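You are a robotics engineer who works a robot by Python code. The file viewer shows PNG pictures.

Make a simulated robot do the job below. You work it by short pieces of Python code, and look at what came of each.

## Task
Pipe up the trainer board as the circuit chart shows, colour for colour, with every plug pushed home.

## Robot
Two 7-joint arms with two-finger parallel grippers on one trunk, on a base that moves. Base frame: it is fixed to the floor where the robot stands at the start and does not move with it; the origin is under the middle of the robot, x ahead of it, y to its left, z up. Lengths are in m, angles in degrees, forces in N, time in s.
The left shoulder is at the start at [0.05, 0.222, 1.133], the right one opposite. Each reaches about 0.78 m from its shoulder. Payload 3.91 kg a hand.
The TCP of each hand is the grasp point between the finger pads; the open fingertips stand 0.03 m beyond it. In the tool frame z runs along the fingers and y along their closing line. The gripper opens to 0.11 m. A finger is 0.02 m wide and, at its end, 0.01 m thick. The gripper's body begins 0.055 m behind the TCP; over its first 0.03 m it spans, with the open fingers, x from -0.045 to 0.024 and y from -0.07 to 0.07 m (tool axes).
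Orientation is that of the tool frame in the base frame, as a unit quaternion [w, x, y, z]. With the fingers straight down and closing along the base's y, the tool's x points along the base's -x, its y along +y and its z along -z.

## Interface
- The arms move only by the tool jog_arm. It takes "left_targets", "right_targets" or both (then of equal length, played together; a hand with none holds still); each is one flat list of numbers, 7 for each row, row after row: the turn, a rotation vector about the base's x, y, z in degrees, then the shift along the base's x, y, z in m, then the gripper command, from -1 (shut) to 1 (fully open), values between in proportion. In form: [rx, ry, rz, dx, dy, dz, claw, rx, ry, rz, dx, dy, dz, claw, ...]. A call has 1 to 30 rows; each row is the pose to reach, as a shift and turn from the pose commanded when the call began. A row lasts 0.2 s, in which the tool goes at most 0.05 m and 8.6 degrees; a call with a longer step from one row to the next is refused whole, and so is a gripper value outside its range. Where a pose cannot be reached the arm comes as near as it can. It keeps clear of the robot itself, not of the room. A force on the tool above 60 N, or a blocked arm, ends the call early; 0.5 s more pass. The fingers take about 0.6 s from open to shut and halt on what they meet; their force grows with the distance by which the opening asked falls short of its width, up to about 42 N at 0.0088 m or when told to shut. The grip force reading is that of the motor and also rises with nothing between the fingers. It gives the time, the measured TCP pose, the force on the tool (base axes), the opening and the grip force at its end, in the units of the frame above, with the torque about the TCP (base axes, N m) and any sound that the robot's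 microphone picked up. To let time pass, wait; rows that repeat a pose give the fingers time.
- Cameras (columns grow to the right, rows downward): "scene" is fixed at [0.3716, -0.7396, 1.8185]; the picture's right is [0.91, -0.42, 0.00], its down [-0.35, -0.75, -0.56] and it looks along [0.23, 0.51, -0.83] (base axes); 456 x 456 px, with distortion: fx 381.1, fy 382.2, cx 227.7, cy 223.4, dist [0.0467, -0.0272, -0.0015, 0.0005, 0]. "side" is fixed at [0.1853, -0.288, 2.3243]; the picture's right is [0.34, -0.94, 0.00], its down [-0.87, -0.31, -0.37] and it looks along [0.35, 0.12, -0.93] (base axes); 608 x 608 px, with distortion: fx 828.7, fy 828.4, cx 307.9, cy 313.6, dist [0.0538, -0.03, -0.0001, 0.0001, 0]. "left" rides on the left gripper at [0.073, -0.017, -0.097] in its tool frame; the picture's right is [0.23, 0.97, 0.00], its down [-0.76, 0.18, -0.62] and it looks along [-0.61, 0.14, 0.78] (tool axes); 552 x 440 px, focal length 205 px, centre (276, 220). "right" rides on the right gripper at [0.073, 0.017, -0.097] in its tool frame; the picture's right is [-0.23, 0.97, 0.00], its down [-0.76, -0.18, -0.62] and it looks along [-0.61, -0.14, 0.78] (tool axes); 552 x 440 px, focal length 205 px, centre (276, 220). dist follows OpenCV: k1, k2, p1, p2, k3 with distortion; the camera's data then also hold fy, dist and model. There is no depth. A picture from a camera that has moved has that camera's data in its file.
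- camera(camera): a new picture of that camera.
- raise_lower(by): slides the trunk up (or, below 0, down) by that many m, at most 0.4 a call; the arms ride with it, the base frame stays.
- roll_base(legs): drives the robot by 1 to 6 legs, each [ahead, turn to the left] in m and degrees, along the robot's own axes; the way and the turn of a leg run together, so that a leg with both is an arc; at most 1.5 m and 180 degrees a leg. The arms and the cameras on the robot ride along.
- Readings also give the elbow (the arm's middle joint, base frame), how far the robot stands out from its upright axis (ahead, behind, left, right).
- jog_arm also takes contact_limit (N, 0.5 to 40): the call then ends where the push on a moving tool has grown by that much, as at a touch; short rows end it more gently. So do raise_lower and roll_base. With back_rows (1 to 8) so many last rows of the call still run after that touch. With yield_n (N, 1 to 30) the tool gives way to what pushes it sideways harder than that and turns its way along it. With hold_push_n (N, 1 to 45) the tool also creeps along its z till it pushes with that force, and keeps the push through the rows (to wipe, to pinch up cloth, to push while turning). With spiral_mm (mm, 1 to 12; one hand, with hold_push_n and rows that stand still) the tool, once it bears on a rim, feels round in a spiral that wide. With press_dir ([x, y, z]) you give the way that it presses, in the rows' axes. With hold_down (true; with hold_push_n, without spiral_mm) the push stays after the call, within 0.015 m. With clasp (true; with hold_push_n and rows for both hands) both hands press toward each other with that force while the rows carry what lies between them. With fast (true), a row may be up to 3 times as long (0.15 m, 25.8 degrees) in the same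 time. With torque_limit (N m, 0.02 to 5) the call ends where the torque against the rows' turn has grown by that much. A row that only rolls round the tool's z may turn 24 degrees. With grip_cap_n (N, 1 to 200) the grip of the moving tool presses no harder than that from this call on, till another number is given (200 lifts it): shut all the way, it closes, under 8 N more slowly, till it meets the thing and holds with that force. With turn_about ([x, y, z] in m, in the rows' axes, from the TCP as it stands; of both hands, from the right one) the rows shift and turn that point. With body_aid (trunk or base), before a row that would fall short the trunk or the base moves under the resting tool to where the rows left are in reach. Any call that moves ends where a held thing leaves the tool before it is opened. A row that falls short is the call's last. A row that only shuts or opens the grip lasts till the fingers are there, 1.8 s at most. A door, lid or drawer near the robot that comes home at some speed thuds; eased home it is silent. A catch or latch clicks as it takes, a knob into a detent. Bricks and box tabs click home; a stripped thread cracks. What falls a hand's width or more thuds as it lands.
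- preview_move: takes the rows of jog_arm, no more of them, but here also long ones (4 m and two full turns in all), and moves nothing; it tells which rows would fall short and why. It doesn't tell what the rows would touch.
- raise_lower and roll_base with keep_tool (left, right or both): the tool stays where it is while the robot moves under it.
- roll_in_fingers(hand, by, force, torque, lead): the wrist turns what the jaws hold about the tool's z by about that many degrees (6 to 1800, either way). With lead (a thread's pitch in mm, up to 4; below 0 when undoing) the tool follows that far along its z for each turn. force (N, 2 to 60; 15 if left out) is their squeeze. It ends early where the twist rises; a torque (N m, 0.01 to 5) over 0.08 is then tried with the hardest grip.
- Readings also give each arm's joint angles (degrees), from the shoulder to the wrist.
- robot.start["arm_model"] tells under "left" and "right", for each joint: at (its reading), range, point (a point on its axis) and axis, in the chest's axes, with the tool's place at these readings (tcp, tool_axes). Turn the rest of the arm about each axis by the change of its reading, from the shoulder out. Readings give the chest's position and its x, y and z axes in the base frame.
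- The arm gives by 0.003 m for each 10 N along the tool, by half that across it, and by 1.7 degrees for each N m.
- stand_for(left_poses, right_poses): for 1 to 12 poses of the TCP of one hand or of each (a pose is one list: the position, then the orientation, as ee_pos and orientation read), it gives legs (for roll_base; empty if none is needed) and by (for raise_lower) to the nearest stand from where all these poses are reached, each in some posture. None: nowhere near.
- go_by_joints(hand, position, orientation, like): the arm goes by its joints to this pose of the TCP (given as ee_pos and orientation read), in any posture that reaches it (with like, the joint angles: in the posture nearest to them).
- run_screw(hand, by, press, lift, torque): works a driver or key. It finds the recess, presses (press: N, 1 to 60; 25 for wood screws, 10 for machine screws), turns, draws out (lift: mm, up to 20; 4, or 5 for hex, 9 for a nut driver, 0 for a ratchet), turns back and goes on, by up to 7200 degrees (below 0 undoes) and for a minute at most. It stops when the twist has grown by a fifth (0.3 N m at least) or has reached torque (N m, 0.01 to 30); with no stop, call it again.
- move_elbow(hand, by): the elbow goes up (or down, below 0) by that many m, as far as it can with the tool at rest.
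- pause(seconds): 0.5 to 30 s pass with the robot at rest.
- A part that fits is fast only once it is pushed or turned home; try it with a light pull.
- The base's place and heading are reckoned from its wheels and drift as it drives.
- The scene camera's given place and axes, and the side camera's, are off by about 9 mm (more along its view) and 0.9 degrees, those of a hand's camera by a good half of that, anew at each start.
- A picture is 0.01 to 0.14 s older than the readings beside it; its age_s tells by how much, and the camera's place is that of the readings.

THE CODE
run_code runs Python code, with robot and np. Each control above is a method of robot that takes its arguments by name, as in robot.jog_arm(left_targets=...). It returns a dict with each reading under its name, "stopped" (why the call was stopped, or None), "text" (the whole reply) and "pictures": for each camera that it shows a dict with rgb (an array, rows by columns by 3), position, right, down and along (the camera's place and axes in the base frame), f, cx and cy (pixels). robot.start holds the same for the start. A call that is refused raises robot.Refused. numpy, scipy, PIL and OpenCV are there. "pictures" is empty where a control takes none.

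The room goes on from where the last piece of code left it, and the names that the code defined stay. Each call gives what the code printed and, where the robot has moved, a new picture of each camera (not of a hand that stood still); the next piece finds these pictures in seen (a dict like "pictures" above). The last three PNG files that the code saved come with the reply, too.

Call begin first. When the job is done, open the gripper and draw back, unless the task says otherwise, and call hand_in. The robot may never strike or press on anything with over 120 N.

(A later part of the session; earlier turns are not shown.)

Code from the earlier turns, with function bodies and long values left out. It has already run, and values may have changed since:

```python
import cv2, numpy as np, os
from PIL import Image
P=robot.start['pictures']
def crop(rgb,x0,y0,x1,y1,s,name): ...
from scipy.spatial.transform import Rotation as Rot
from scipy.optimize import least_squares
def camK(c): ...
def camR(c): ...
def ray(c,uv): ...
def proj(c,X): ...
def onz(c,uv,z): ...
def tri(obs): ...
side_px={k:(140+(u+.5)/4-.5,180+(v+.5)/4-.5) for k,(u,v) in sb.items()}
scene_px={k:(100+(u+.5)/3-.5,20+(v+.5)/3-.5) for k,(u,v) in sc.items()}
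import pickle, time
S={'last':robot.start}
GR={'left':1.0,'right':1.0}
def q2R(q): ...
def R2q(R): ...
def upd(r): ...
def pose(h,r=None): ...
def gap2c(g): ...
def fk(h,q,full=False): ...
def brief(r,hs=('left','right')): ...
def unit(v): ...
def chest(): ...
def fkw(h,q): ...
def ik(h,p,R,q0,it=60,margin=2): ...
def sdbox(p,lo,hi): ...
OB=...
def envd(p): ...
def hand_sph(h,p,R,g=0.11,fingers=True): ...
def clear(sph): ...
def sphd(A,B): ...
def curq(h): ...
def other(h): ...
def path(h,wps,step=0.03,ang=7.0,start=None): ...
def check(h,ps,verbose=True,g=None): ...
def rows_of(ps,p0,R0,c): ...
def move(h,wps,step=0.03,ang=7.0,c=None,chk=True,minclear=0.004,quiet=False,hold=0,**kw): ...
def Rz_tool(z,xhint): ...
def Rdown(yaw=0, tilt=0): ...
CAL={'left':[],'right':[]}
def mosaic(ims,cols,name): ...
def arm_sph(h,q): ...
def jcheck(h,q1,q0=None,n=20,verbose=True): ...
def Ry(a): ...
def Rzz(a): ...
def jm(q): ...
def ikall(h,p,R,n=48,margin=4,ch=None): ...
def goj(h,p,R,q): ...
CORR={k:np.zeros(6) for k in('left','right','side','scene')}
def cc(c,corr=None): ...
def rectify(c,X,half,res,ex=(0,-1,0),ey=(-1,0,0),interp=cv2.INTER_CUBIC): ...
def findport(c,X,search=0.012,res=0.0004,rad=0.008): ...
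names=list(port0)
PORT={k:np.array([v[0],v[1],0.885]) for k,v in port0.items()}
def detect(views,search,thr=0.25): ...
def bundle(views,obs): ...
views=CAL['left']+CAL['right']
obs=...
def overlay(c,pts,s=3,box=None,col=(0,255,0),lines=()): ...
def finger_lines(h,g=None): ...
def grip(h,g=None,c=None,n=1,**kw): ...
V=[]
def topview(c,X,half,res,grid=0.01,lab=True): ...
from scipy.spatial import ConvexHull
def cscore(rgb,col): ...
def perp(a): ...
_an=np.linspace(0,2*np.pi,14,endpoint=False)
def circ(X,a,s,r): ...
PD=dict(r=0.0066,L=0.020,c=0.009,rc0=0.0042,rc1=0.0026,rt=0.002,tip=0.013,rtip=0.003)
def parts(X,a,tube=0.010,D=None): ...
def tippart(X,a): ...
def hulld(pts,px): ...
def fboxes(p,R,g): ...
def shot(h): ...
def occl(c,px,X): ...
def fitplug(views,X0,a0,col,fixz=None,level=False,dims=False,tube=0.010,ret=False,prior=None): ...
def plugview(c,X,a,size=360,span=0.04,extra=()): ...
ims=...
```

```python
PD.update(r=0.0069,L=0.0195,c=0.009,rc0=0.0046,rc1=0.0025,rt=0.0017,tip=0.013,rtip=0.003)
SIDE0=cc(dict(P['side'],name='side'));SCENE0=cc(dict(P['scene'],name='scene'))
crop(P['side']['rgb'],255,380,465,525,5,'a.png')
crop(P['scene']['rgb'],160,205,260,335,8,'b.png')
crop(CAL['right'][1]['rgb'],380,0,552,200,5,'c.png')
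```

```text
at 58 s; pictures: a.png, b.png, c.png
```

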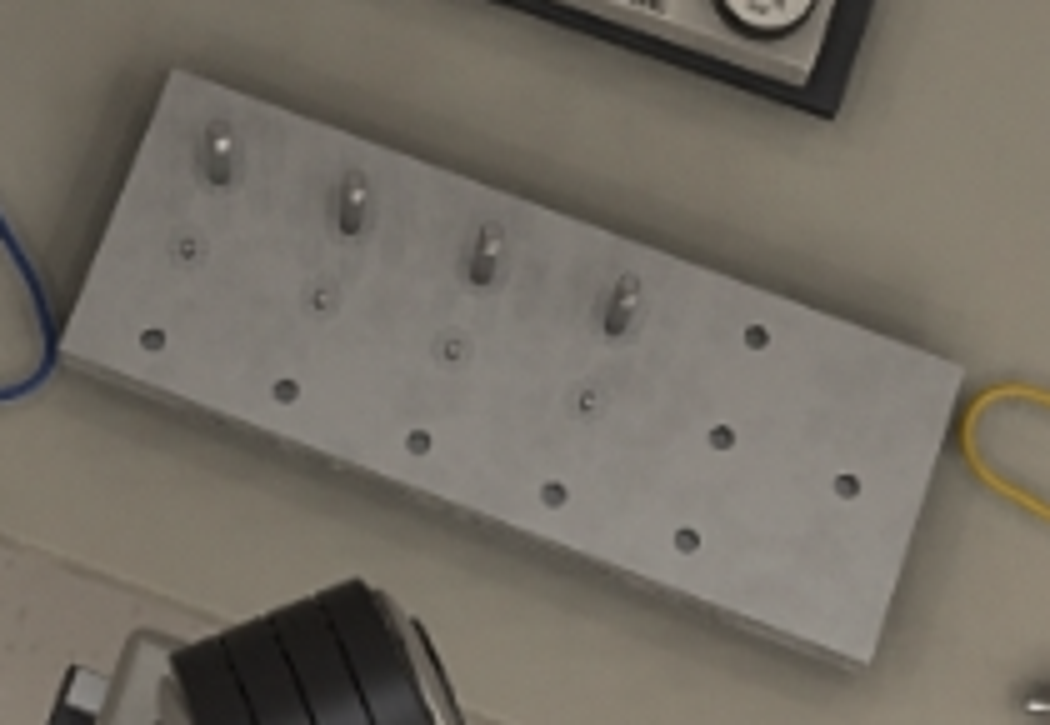

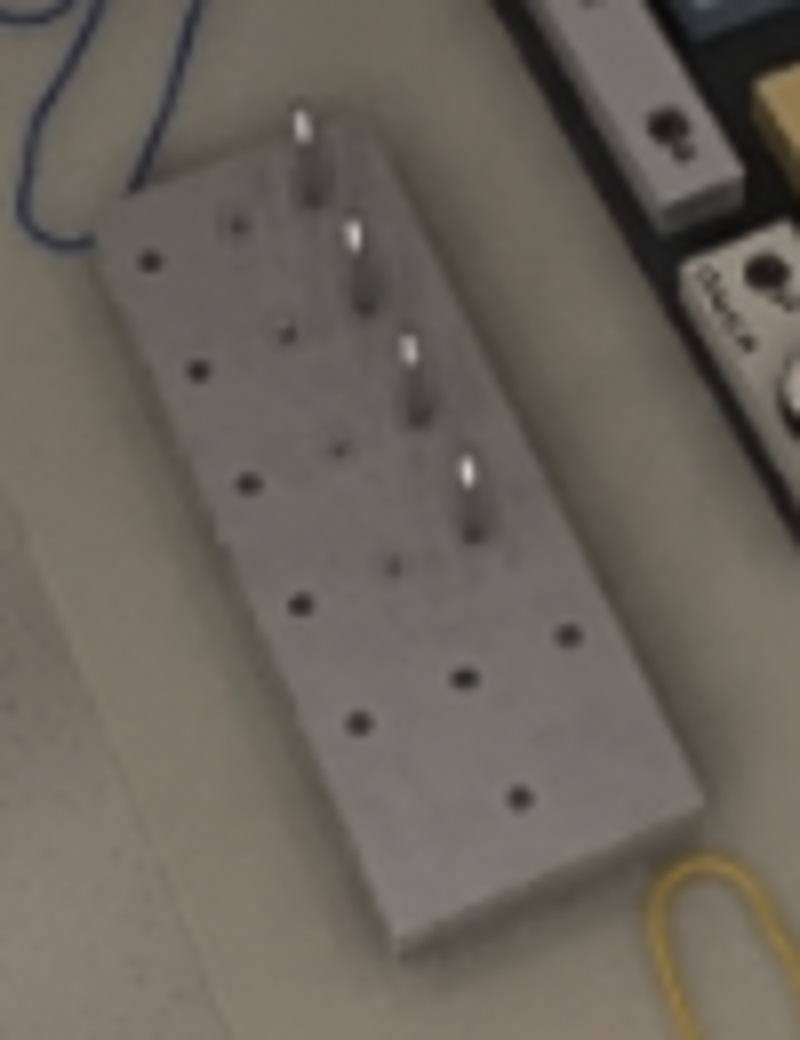

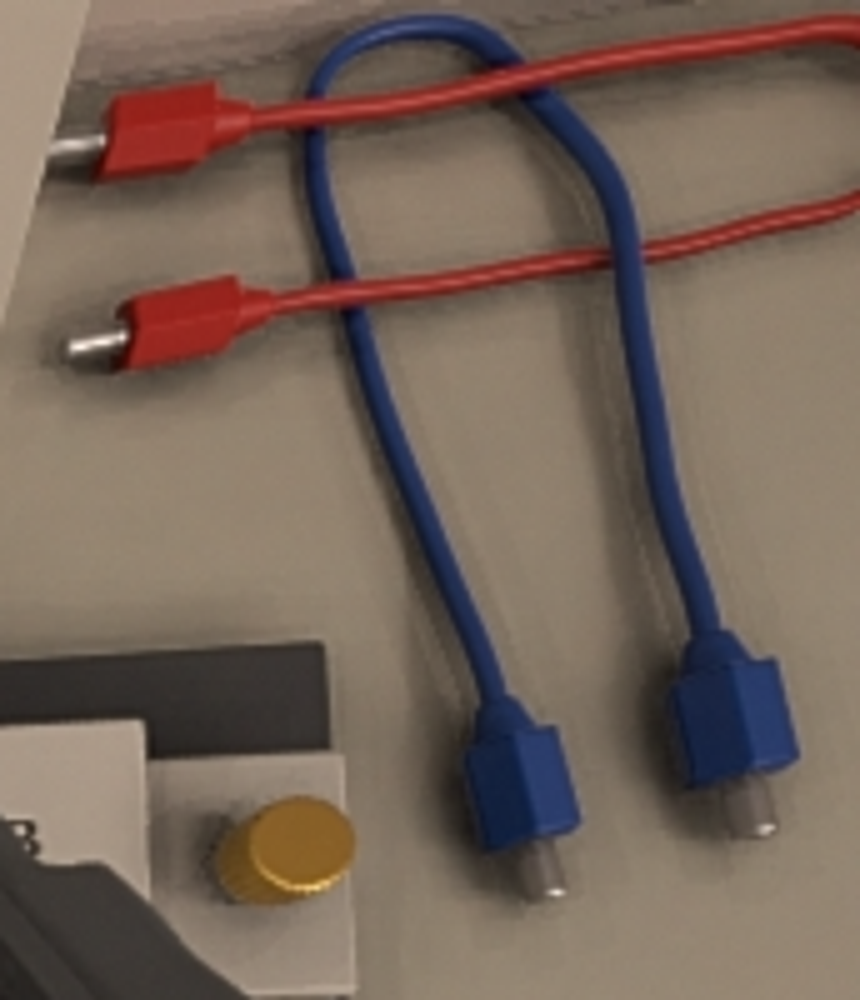

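```python
sa=lambda u,v:(255+(u+.5)/5-.5,380+(v+.5)/5-.5); sb_=lambda u,v:(160+(u+.5)/8-.5,205+(v+.5)/8-.5)
for n,a,b in [('c1',(175,68),(358,112)),('c2',(964,371),(703,800)),('c3',(868,664),(398,940)),('c4',(60,350),(85,222)),('peg1',(222,128),(301,108)),('peg4',(632,280),(466,455))]:
    print(n,tri([(SIDE0,sa(*a)),(SCENE0,sb_(*b))]))
for n,a,b in [('chartTL',(228,58),(100+593/3,20+55/3)),('chartTR',(468,132),(100+863/3,20+327/3)),('chartBL',(218,197),(100+476/3,20+318/3)),('chartBR',(424,264),(100+671/3,20+580/3)),('startbtn',(140+121/4,180+316/4),(100+342/3,20+338/3)),('knob1',(140+160/4,180+158/4),(100+402/3,20+310/3)),('knob2',(140+1193/4,180+507/4),(100+638/3,20+653/3)),('roller',(140+1147/4,180+660/4),(100+563/3,20+683/3)),('gauge',(140+1074/4,180+785/4),(100+493/3,20+700/3))]:
    print(n,tri([(SIDE0,a),(SCENE0,b)]))
print('wall',onz(SIDE0,(162,135),0.847),onz(SIDE0,(90,270),0.847),onz(SCENE0,(110,143),0.847),onz(SCENE0,(265,97),0.847),onz(SIDE0,(560,265),0.847))
```

```text
c1 (array([ 0.5722, -0.1218,  0.8802]), [0.0006662917862223839, 0.0006662917862224375])
c2 (array([ 0.5649, -0.4209,  0.8822]), [0.0005023004201740773, 0.000502300420174241])
c3 (array([ 0.4573, -0.4187,  0.8763]), [0.00020116269003440655, 0.000201162690034343])
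c4 (array([ 0.4631, -0.1188,  0.8734]), [0.0008251963828101216, 0.0008251963828101004])
peg1 (array([ 0.5417, -0.1509,  0.9404]), [0.0006215542824695747, 0.0006215542824695779])
peg4 (array([ 0.5388, -0.3005,  0.9392]), [0.001771560011298477, 0.0017715600112982626])
chartTL (array([1.0046, 0.1455, 1.1841]), [0.0006663936828463494, 0.0006663936828462285])
chartTR (array([ 1.0035, -0.2733,  1.1837]), [0.0004250263368651329, 0.0004250263368654081])
chartBL (array([0.8966, 0.1477, 0.8934]), [0.0007353494709480404, 0.0007353494709481594])
chartBR (array([ 0.8888, -0.2753,  0.909 ]), [0.0005507936726486343, 0.0005507936726486041])
startbtn (array([0.7389, 0.1806, 0.899 ]), [0.0010866266986988527, 0.0010866266986989076])
knob1 (array([0.8247, 0.1981, 0.8933]), [0.00048478584681234334, 0.00048478584681270904])
knob2 (array([ 0.8216, -0.326 ,  0.8946]), [9.139767763721136e-05, 9.139767763715893e-05])
roller (array([ 0.738 , -0.3275,  0.9029]), [0.0002902858269829751, 0.0002902858269826787])
gauge (array([ 0.6713, -0.314 ,  0.8997]), [0.00027532663307488456, 0.0002753266330750502])
wall [1.0142 0.3256 0.847 ] [0.682  0.3336 0.847 ] [0.4034 0.3455 0.847 ] [1.0216 0.3251 0.847 ] [ 1.0099 -0.5269  0.847 ]
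at 58 s; pictures: none, as the robot has not moved
```

```python
TZ=0.847; PZ=0.8535
OB.update({'table':([0.385,-1.2,0.80],[1.05,0.35,0.847]),'lwall':([-2,0.327,0],[2,1,3]),'bwall':([1.012,-2,0],[2,2,3]),
 'board':([0.655,-0.30,0.8],[0.86,0.16,0.8853]),'base':([0.64,-0.36,0.8],[0.87,0.225,0.858]),'ctlL':([0.72,0.16,0.8],[0.845,0.215,0.90]),'ctlR':([0.65,-0.345,0.8],[0.845,-0.29,0.904]),
 'plate':([0.457,-0.422,0.8],[0.572,-0.118,0.879]),'pegs':([0.534,-0.306,0.8],[0.547,-0.146,0.941])})
CH0=np.array([0.888,0,0.895]);CHu=unit([0.113,0,0.289]);CHn=np.array([-CHu[2],0,CHu[0]])
def hand_sph(h,p,R,g=0.11,fingers=True):
    L=[]
    if fingers:
        for s in(-1,1):
            for x in(-0.006,0.006): L.append([x,s*(g/2+0.005),0.026,0.005])
            for z in (0.015,0.0): L.append([0,s*(g/2+0.005),z,0.01])
            for z in (-0.015,-0.03,-0.045): L.append([0,s*(g/2+0.008),z,0.012])
    for y in(-0.06,-0.03,0,0.03,0.06):
        for x in(-0.035,-0.01,0.014):
            for z in(-0.065,-0.085,-0.105): L.append([x,y,z,0.012])
    sy=-0.017 if h=='left' else 0.017
    L+= [[0.078,sy,-0.105,0.021],[0.05,sy/2,-0.125,0.012],[0,0,-0.135,0.04],[-0.045,0,-0.135,0.02]]
    L=np.array(L); return np.c_[p+L[:,:3]@R.T,L[:,3]]
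UP=np.array([0,0,1.])
def gpose(X,a,n,th,s=1,s1=-0.0045,hh=0.0055):
    a=unit(a); n=unit(n-a*(n@a)); t=np.radians(th)
    z=np.cos(t)*a-np.sin(t)*n; xu=np.sin(t)*a+np.cos(t)*n
    C1=X+s1*a-hh*n; p=C1-0.03*z+0.01*xu; x=s*xu
    return p,np.stack([x,np.cross(z,x),z],1)
def settle(h,p,R,tol=0.0005,n=3,**kw):
    for i in range(n):
        p0,R0=pose(h)
        if np.linalg.norm(p0-p)<tol and np.linalg.norm(Rot.from_matrix(R@R0.T).as_rotvec())<0.007: break
        move(h,[(p,R)],chk=False,quiet=True,hold=1,**kw)
    return pose(h)[0]-p
X,a,rms=fitplug(V,[0.5445,0.032,PZ],[0.62,0.78,0],'b',level=True); print(X,a,rms)
grip('right',0.028)
pg,Rg=gpose(X,a,UP,40)
move('right',[(pg+[0,0,0.05],Rg),(pg+[0,0,0.02],Rg)],hold=1); print(settle('right',pg+[0,0,0.02],Rg))
c=shot('right'); X,a,rms=fitplug([c]+V[2:],X,a,'b',level=True); print(X,a,rms)
X1,a1,rms=fitplug([c],X,a,'b',level=True,fixz=PZ); print(X1,a1,rms)
mosaic([plugview(c,X1,a1,600,extra=finger_lines('right'))],1,'a.png')
```

```text
[0.5447 0.0319 0.8546] [0.639  0.7692 0.    ] 0.15698337999563688
check right ikerr 0.0000 hand 0.023 table arm 0.085 pegs other 0.100 q [ 105.   -8. -125.  114. -157.   50.  112.]
right [0.5304 0.0156 0.8975] F [-0.1, 0.2, 0.2] gap 0.0284 gf 0.1 q [102.7, -6.3, -123.5, 113.7, -156.9, 50.8, 108.9] elb [0.5255, -0.3111, 1.1926]
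[-0.0008 -0.0005 -0.0006]
[0.5443 0.0316 0.8541] [0.6402 0.7682 0.    ] 0.13096431692628022
[0.5447 0.0324 0.8535] [0.6392 0.7691 0.    ] 0.06771681894667338
at 63 s; pictures: scene, right, side, a.png
```

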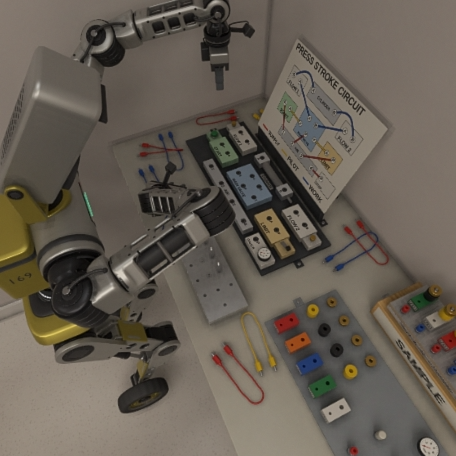

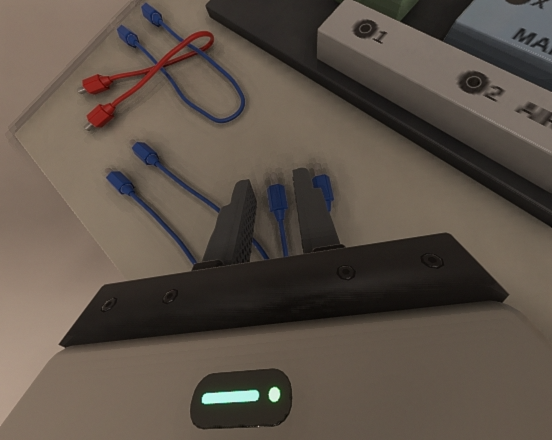

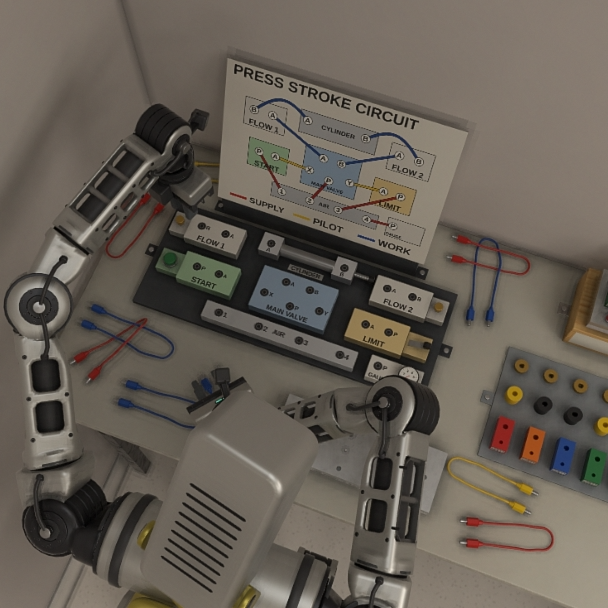

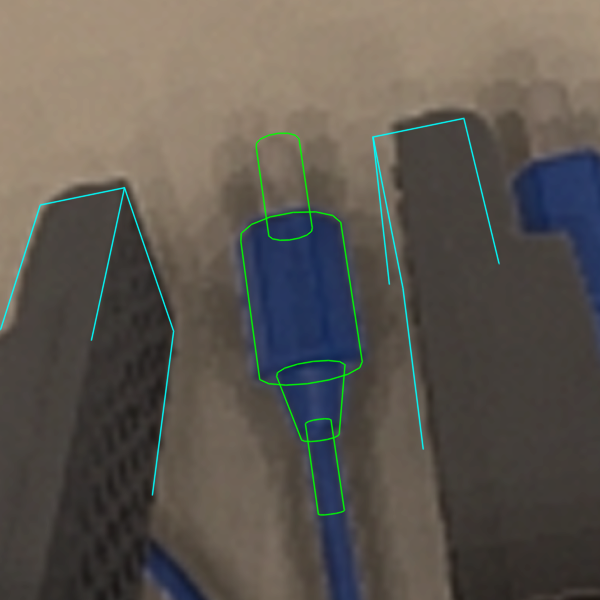

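```python
TC={}
for h in('left','right'):
    ts=[];Rs=[]
    for c in CAL[h]:
        p,R=c['tcp']; ts.append(R.T@(c['position']-p)); Rs.append(R.T@camR(c).T)
    print(h,np.median(ts,0),np.std(ts,0)); TC[h]=(np.median(ts,0),Rot.from_matrix(np.array(Rs)).mean().as_matrix())
def shot(h):
    r=robot.camera(camera=h); c=dict(r['pictures'][h]); c['name']=h
    c['hands']={k:(*pose(k),S['last'][k+'_finger_gap']) for k in('left','right')}
    if h in TC:
        R=Rot.from_matrix(camR(c).T@TC[h][1].T).as_matrix(); p=np.array(c['position'])-R@TC[h][0]
        c['hands'][h]=(p,R,c['hands'][h][2]); c['tcp']=(p,R)
    d=cc(c); d['raw']=c; return d
def flines(c,h=None):
    p,R,g=c['hands'][h or c['name']]; L=[]
    for s in(-1,1):
        L.append(p+np.array([[0.01,s*g/2,0],[0.01,s*g/2,0.03],[-0.01,s*g/2,0.03],[-0.01,s*g/2,0]])@R.T)
        L.append(p+np.array([[0.01,s*g/2,0.03],[0.01,s*(g/2+0.01),0.03],[0.01,s*(g/2+0.01),0]])@R.T)
    return L
c=shot('right'); print(c['tcp'][0]-pose('right')[0])
im0=plugview(c,X1,a1,600,extra=flines(c))
pg,Rg=gpose(X1,a1,UP,40)
print(settle('right',pg+[0,0,0.008],Rg))
r=move('right',[(pg+[0,0,-0.005],Rg)],step=0.001,chk=False,contact_limit=3)
def corner(h):
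    p,R=pose(h); C=p+np.array([[0.01,0,0.03],[-0.01,0,0.03]])@R.T; return C[C[:,2].argmin()]
print('corner',corner('right'),pose('right')[0]-pg)
c=shot('right'); mosaic([im0,plugview(c,X1,a1,600,extra=flines(c))],2,'a.png')
```

```text
left [ 0.0729 -0.0171 -0.097 ] [0.0006 0.0007 0.001 ]
right [ 0.0725  0.0168 -0.097 ] [0.001  0.0008 0.0009]
[ 0.0018 -0.0001  0.0017]
[ 0.0004  0.0007 -0.    ]
STOPPED: stopped in row 9 (right hand): the force on the tool changed by as much as was asked; the commanded pose now lies on the row's line, as far along as the tool got
NOTE ["stopped in row 9 (right hand): the force on the tool changed by as much as was asked; the commanded pose now lies on the row's line, as far along as the tool got"]
right [0.5316 0.0163 0.8767] F [-0.3, -0.5, 0.5] gap 0.0282 gf 0.1 q [98.7, -6.9, -124.5, 111.5, -159.0, 52.0, 108.5] elb [0.5287, -0.3101, 1.1687]
STOPPED stopped in row 9 (right hand): the force on the tool changed by as much as was asked; the commanded pose now lies on the row's line, as far along as the tool got
corner [0.5424 0.0288 0.8497] [0.0004 0.0001 0.0018]
at 67 s; pictures: scene, right, side, a.png
```

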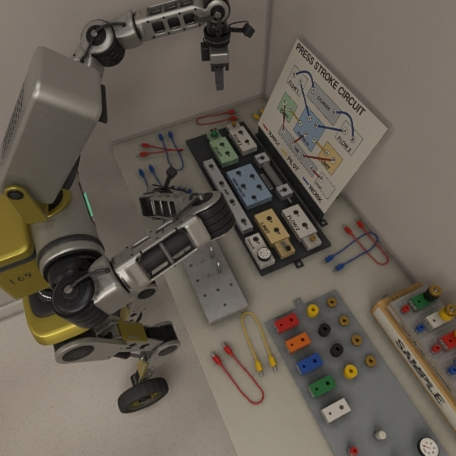

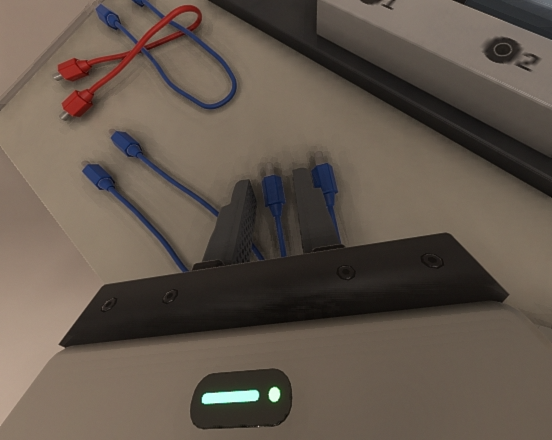

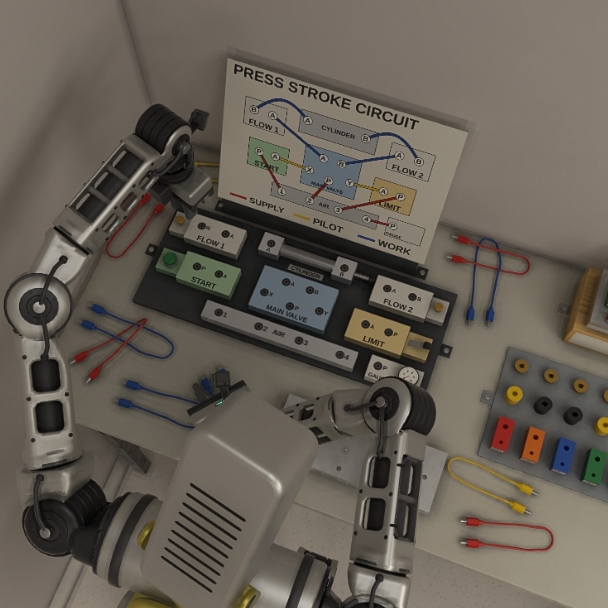

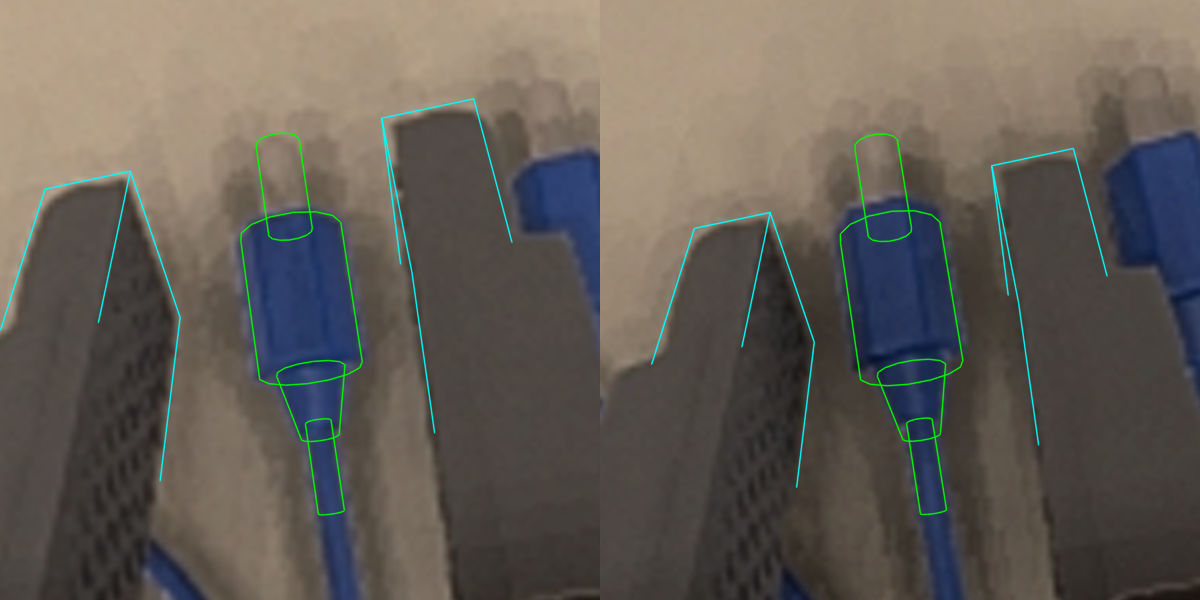

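```python
print(pose('right')[0])
for i in range(3):
    c=shot('right'); print('cam',c['tcp'][0])
for i in range(3):
    r=upd(robot.pause(seconds=0.5)); print(r['time_s'],pose('right')[0],r['right_ft_force'],r['chest position'],shot('right')['tcp'][0])
c=shot('right')
X2,a2,rms=fitplug([c],X1,a1,'b',level=True,fixz=0.8548); print(X2,a2,rms)
```

```text
[0.5316 0.0163 0.8767]
cam [0.5331 0.0169 0.8783]
cam [0.5331 0.0169 0.8783]
cam [0.5331 0.0169 0.8783]
67.7 [0.5316 0.0164 0.8767] [0.0, 0.2, -0.3] [0.1848, -0.1384, 1.1368] [0.5331 0.0169 0.8782]
68.2 [0.5315 0.0165 0.8767] [0.2, 0.2, -0.4] [0.1848, -0.1384, 1.1368] [0.5331 0.017  0.8782]
68.7 [0.5316 0.0165 0.8767] [0.0, 0.3, -0.2] [0.1848, -0.1384, 1.1368] [0.5331 0.017  0.8782]
[0.5456 0.0329 0.8548] [0.6392 0.769  0.    ] 0.0724742588660237
at 69 s; pictures: scene, side
```

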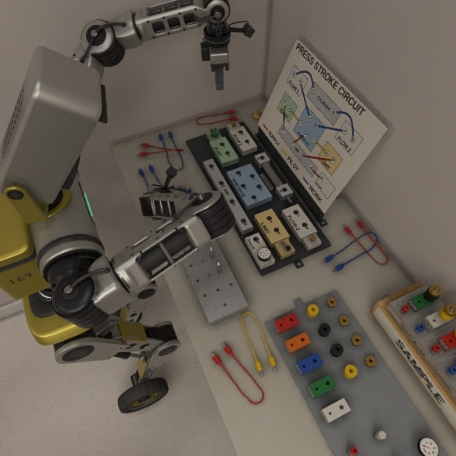

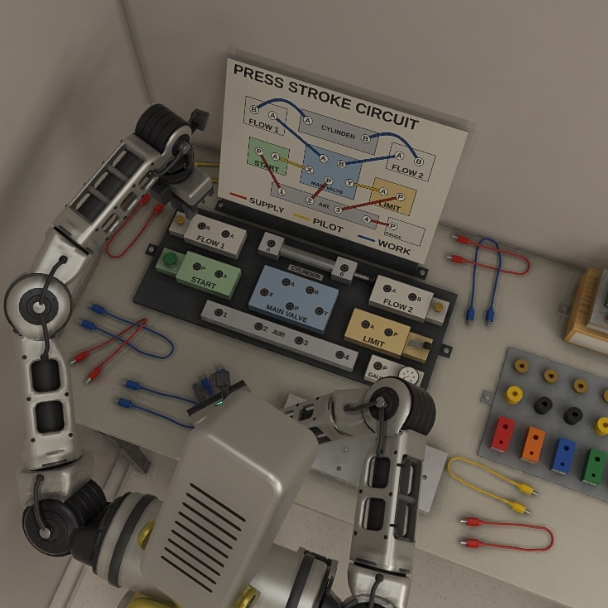

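```python
def jog(h,d,rv=(0,0,0),step=0.01,ang=6,hold=0,quiet=False,**kw):
    d=np.array(d,float);rv=np.array(rv,float); n=max(1,int(np.ceil(max(np.linalg.norm(d)/step,np.linalg.norm(rv)/ang)-1e-6))); rows=[]
    for i in list(range(1,n+1))+[n]*hold: rows+=[float(x) for x in rv*i/n]+[float(x) for x in d*i/n]+[GR[h]]
    r=upd(robot.jog_arm(**{h+'_targets':rows},**kw)); notes(r)
    if not quiet: brief(r,[h])
    return r
def notes(r):
    snd=[l for l in r['text'].split('\n') if not any(l.startswith(s) for s in('time_s','left_','right_','trunk travel','robot x','stands out','chest ','left joints','right joints'))]
    if snd: print('NOTE',snd)
def brief(r,hs=('left','right')):
    for h in hs:
        print(h,np.array(r[h+'_ee_pos']),'F',r[h+'_ft_force'],'gap',r[h+'_finger_gap'],'gf',r[h+'_grasp_force'],'q',np.round(r[h+'_joint angles']).astype(int),'elb',np.round(r[h+'_elbow'],2))
grip('right',0.018); r=grip('right',c=-1); brief(r,['right']); notes(r)
c1=shot('right')
jog('right',[0,0,0.04]); c2=shot('right')
def toT(c,X,a,h=None):
    p,R,_=c['hands'][h or c['name']]; return R.T@(X-p),R.T@a
def fromT(c,Xt,at,h=None):
    p,R,_=c['hands'][h or c['name']]; return p+R@Xt,R@at
Xt,at=toT(c1,X2,a2); print(Xt,at)
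mosaic([plugview(c,*fromT(c,Xt,at),600,extra=flines(c)) for c in(c1,c2)],2,'a.png')
```

```text
right [0.5317 0.0163 0.8767] F [0.6, -0.3, 0.6] gap 0.0136 gf 41.9 q [  99   -7 -124  112 -159   52  108] elb [ 0.53 -0.31  1.17]
right [0.5312 0.0163 0.9165] F [0.1, -0.3, -0.2] gap 0.0136 gf 42.1 q [ 105   -5 -121  115 -152   51  106] elb [ 0.52 -0.31  1.2 ]
[-0.0048  0.0001  0.0307] [0.6442 0.0001 0.7649]
at 71 s; pictures: scene, right, side, a.png
```

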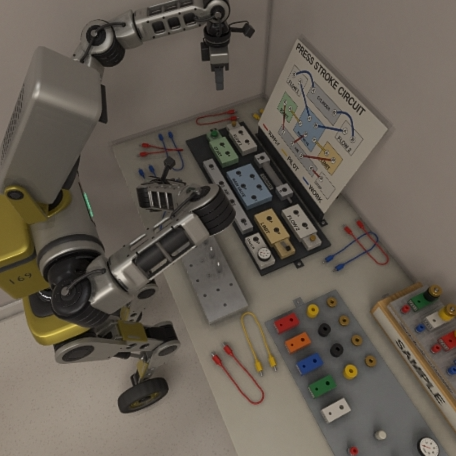

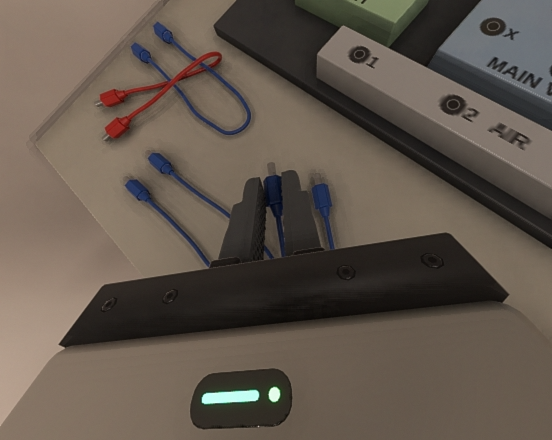

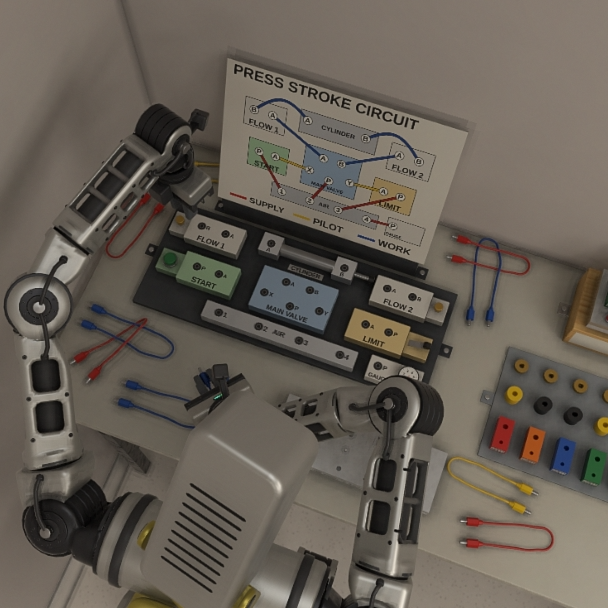

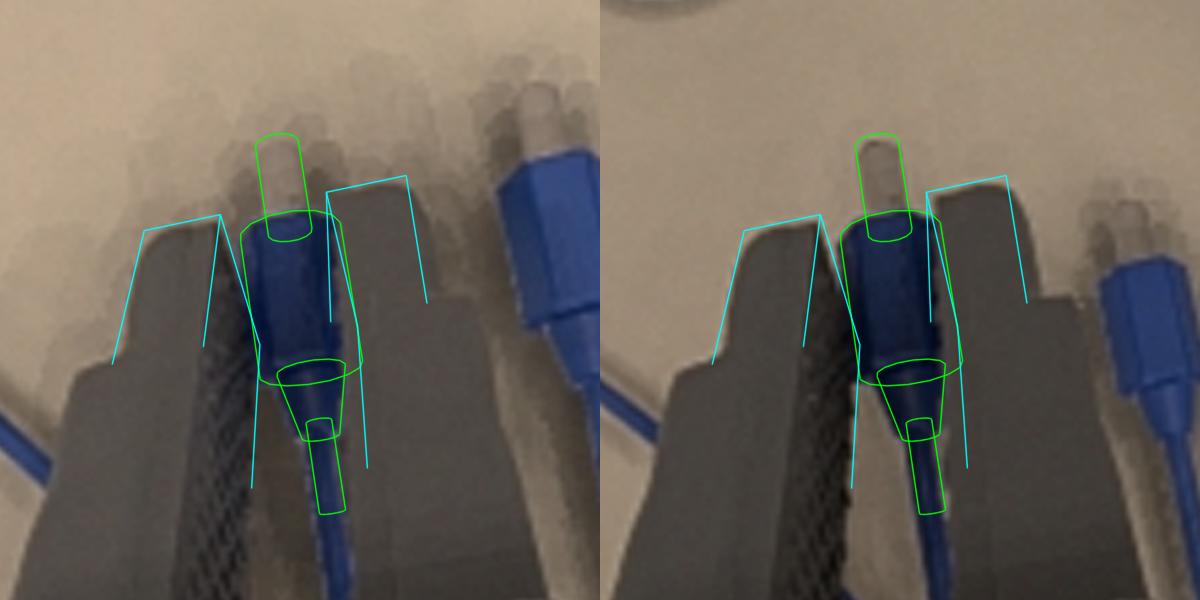

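```python
p,R=pose('right')
move('right',[(p+[0.02,-0.01,0.08],R)],step=0.02)
a1_=shot('left');b1_=shot('scene');r1_=shot('right')
move('right',[(p+[0.06,-0.04,0.17],R)],step=0.02,hold=3)
a2_=shot('left');b2_=shot('scene');r2_=shot('right')
f=lambda c,box,s: cv2.resize(c['rgb'][box[1]:box[3],box[0]:box[2]],None,fx=s,fy=s,interpolation=cv2.INTER_CUBIC)
mosaic([f(c,(230,100,500,300),3) for c in(a1_,a2_)],2,'a.png')
mosaic([f(c,(110,80,270,260),5) for c in(b1_,b2_)],2,'b.png')
```

```text
check right ikerr 0.0000 hand 0.045 pegs arm 0.106 pegs other 0.154 q [ 119.    1. -116.  117. -137.   43.   99.]
right [0.551  0.0064 0.9969] F [-0.8, 0.2, -0.2] gap 0.0136 gf 41.7 q [ 119    0 -116  117 -137   43   99] elb [ 0.5  -0.35  1.27]
check right ikerr 0.0001 hand 0.090 pegs arm 0.160 pegs other 0.135 q [ 135.    8. -118.  114. -111.   28.   79.]
right [ 0.5912 -0.0231  1.0879] F [-0.2, -0.4, -0.1] gap 0.0136 gf 41.9 q [ 135    8 -118  114 -111   29   80] elb [ 0.45 -0.39  1.34]
at 75 s; pictures: scene, right, side, a.png, b.png
```

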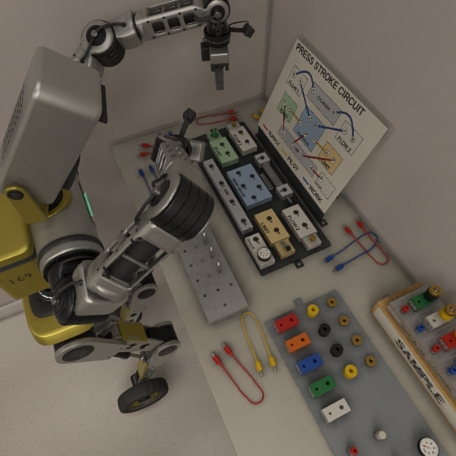

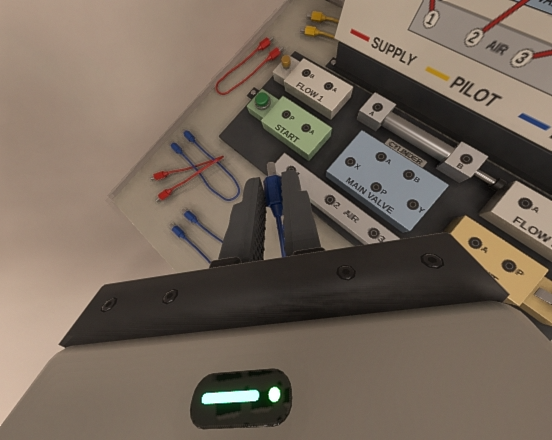

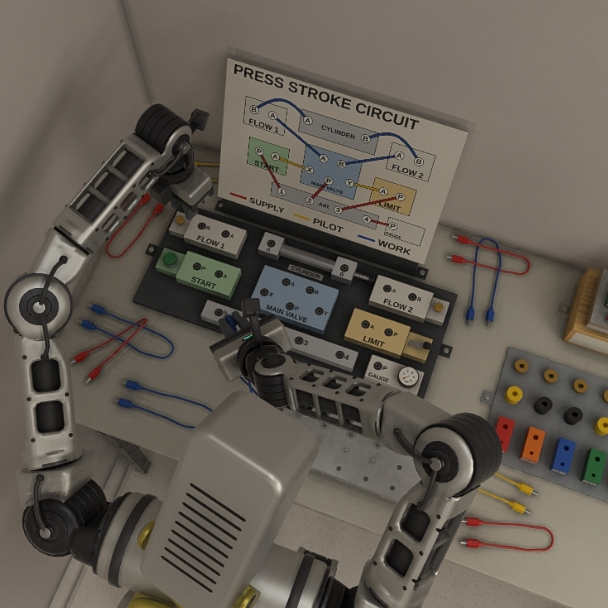

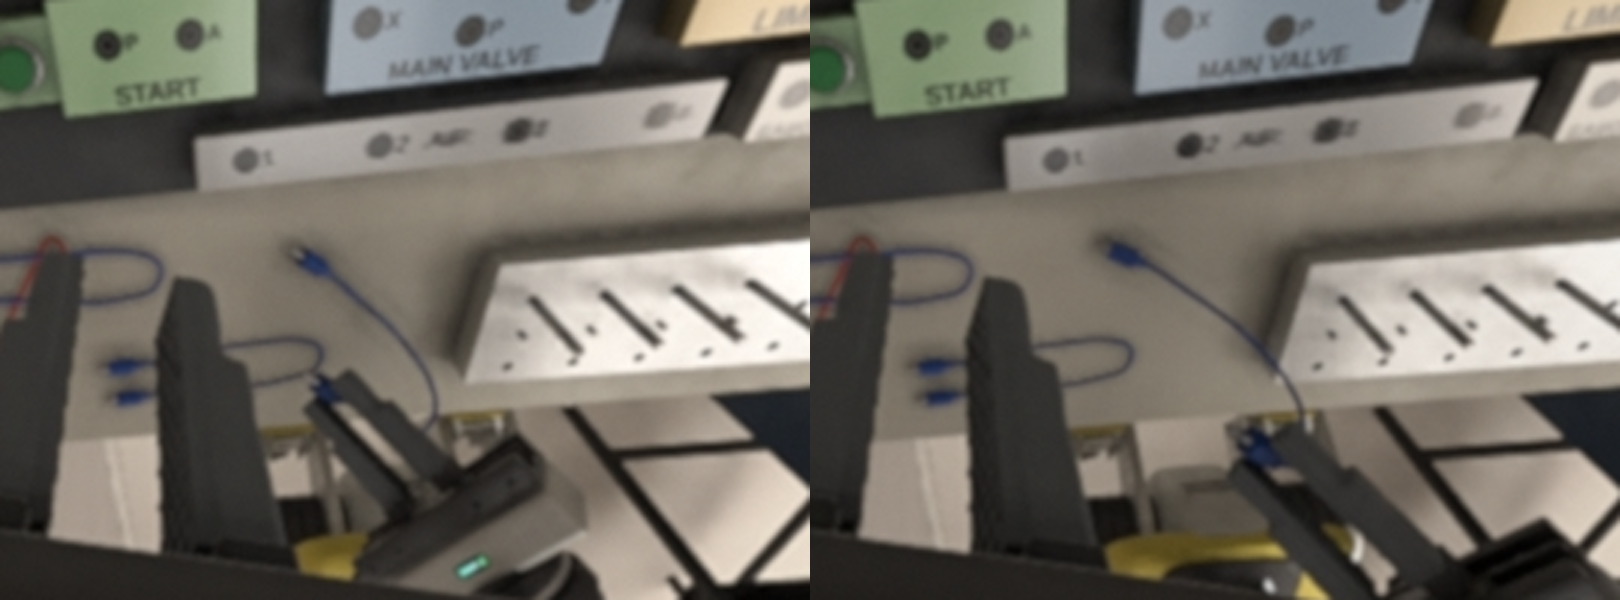

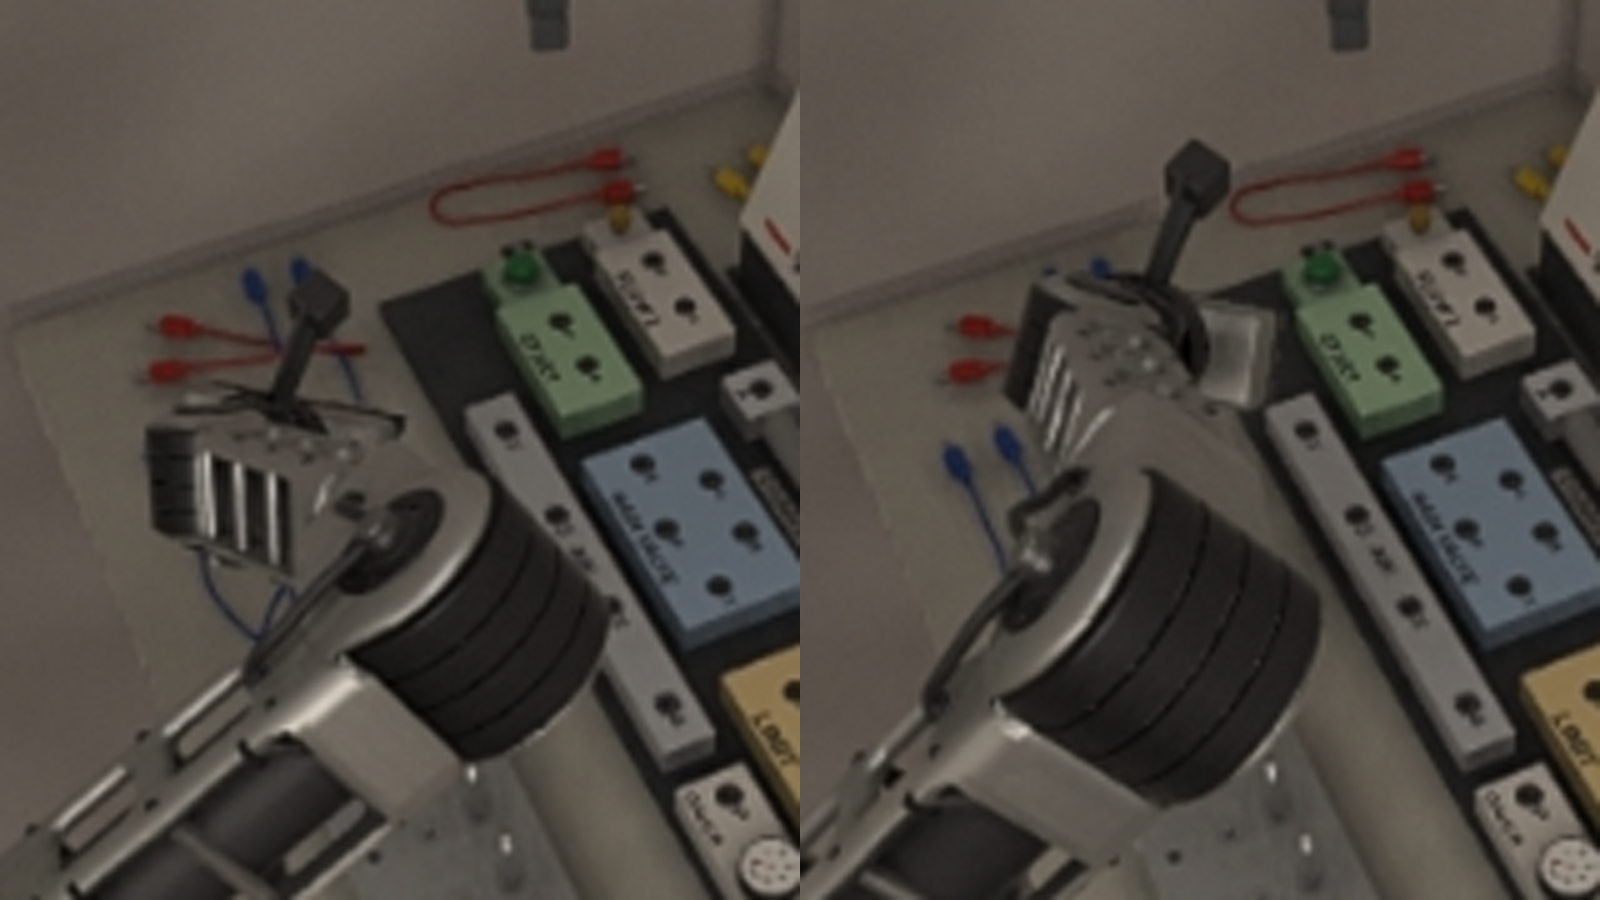

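```python
def rollwps(p0,R0,p1,R1,sign,n=9):
    # swing the tool z to its new direction while rolling about it in the given sense
    z0,z1=R0[:,2],R1[:,2]; ax=np.cross(z0,z1); an=np.arctan2(np.linalg.norm(ax),z0@z1); rv=unit(ax)*an if an>1e-6 else np.zeros(3)
    Rs=Rot.from_rotvec(rv).as_matrix()@R0; D=Rs.T@R1; ro=np.degrees(np.arctan2(D[1,0],D[0,0]))
    if sign>0 and ro<0: ro+=360
    if sign<0 and ro>0: ro-=360
    return [(p0+(np.array(p1)-p0)*t,Rot.from_rotvec(rv*t).as_matrix()@R0@Rzz(ro*t)) for t in np.linspace(0,1,n+1)[1:]]
p,R=pose('right'); p1=np.array([0.62,-0.06,1.19])
wps=[(p1,R)]+rollwps(p1,R,[0.68,-0.16,1.20],Rdown(10,40),-1)
check('right',path('right',wps))
for tgt in [([0.68,0.10,1.17],Rdown(-70,55)),([0.70,0.10,1.15],Rdown(-90,50)),([0.76,0.08,1.15],Rdown(-100,45))]:
    Q=ikall('left',*tgt,24); print(tgt[0])
    for q in Q:
        cl=clear(arm_sph('left',q))
        if cl[0]>0.0: print(np.round(q),cl,jm(q))
```

```text
check right ikerr 0.0002 hand 0.182 pegs arm 0.248 pegs other 0.116 q [ 138.   19. -109.   95.  -81.   67. -115.]
[0.68, 0.1, 1.17]
[ 140.  -10.  133.   89.  -97. -101. -122.] (0.0326981293980083, 'lwall') 12.581493039817587
[140. -10. 133.  89.  83. 101.  58.] (0.03264547019872126, 'lwall') 12.581493039817587
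[0.7, 0.1, 1.15]
[ 129.   -5.  133.   67. -103. -111. -127.] (0.033398395867122, 'lwall') 4.375270941875371
[129.  -5. 133.  67.  77. 111.  53.] (0.03334418478151861, 'lwall') 4.375270941875385
[0.76, 0.08, 1.15]
[ 102.   24.  -73.   23.  121. -111.  -85.] (0.06638281051997842, 'lwall') 4.103305469332355
[ 105.   24.  -89.   23.  135. -109.  -87.] (0.06484380525795076, 'lwall') 6.488975510057813
[ 108.   24. -105.   23.  149. -107.  -89.] (0.06590144875451544, 'lwall') 8.346848720838594
[102.  24. -73.  23. -59. 111.  95.] (0.06638281051997842, 'lwall') 4.1033054693323265
[105.  24. -89.  23. -45. 109.  93.] (0.06484380525795076, 'lwall') 6.488975510057799
[ 108.   24. -105.   23.  -31.  107.   91.] (0.06590144875451544, 'lwall') 8.34684872083858
[ 111.   23. -121.   23.  -17.  105.   88.] (0.06658422679499836, 'lwall') 9.569996641306318
[ 113.   21. -136.   23.   -3.  105.   85.] (0.06656526928749155, 'lwall') 10.08793125304959
at 75 s; pictures: none, as the robot has not moved
```

```python
move('right',wps[:1],step=0.02)
move('right',wps[1:],step=0.02,hold=5)
b=shot('scene'); s_=shot('side'); r_=shot('right'); l_=shot('left')
Image.fromarray(f(b,(150,60,330,260),6)).save('a.png')
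Image.fromarray(f(s_,(250,180,450,400),5)).save('b.png')
```

```text
check right ikerr 0.0001 hand 0.174 pegs arm 0.240 pegs other 0.116 q [ 141.   18. -112.  105.  -74.   35.   40.]
right [ 0.6208 -0.0611  1.1891] F [-0.2, -0.4, 0.0] gap 0.0136 gf 42.1 q [ 140   19 -111  105  -75   35   40] elb [ 0.42 -0.44  1.35]
check right ikerr 0.0002 hand 0.237 pegs arm 0.283 table other 0.120 q [ 138.   19. -109.   95.  -82.   67. -115.]
right [ 0.6807 -0.1584  1.2011] F [-0.2, 0.4, 0.3] gap 0.0136 gf 42.0 q [ 137   19 -108   95  -82   68 -115] elb [ 0.43 -0.44  1.34]
at 84 s; pictures: scene, right, side, a.png, b.png
```

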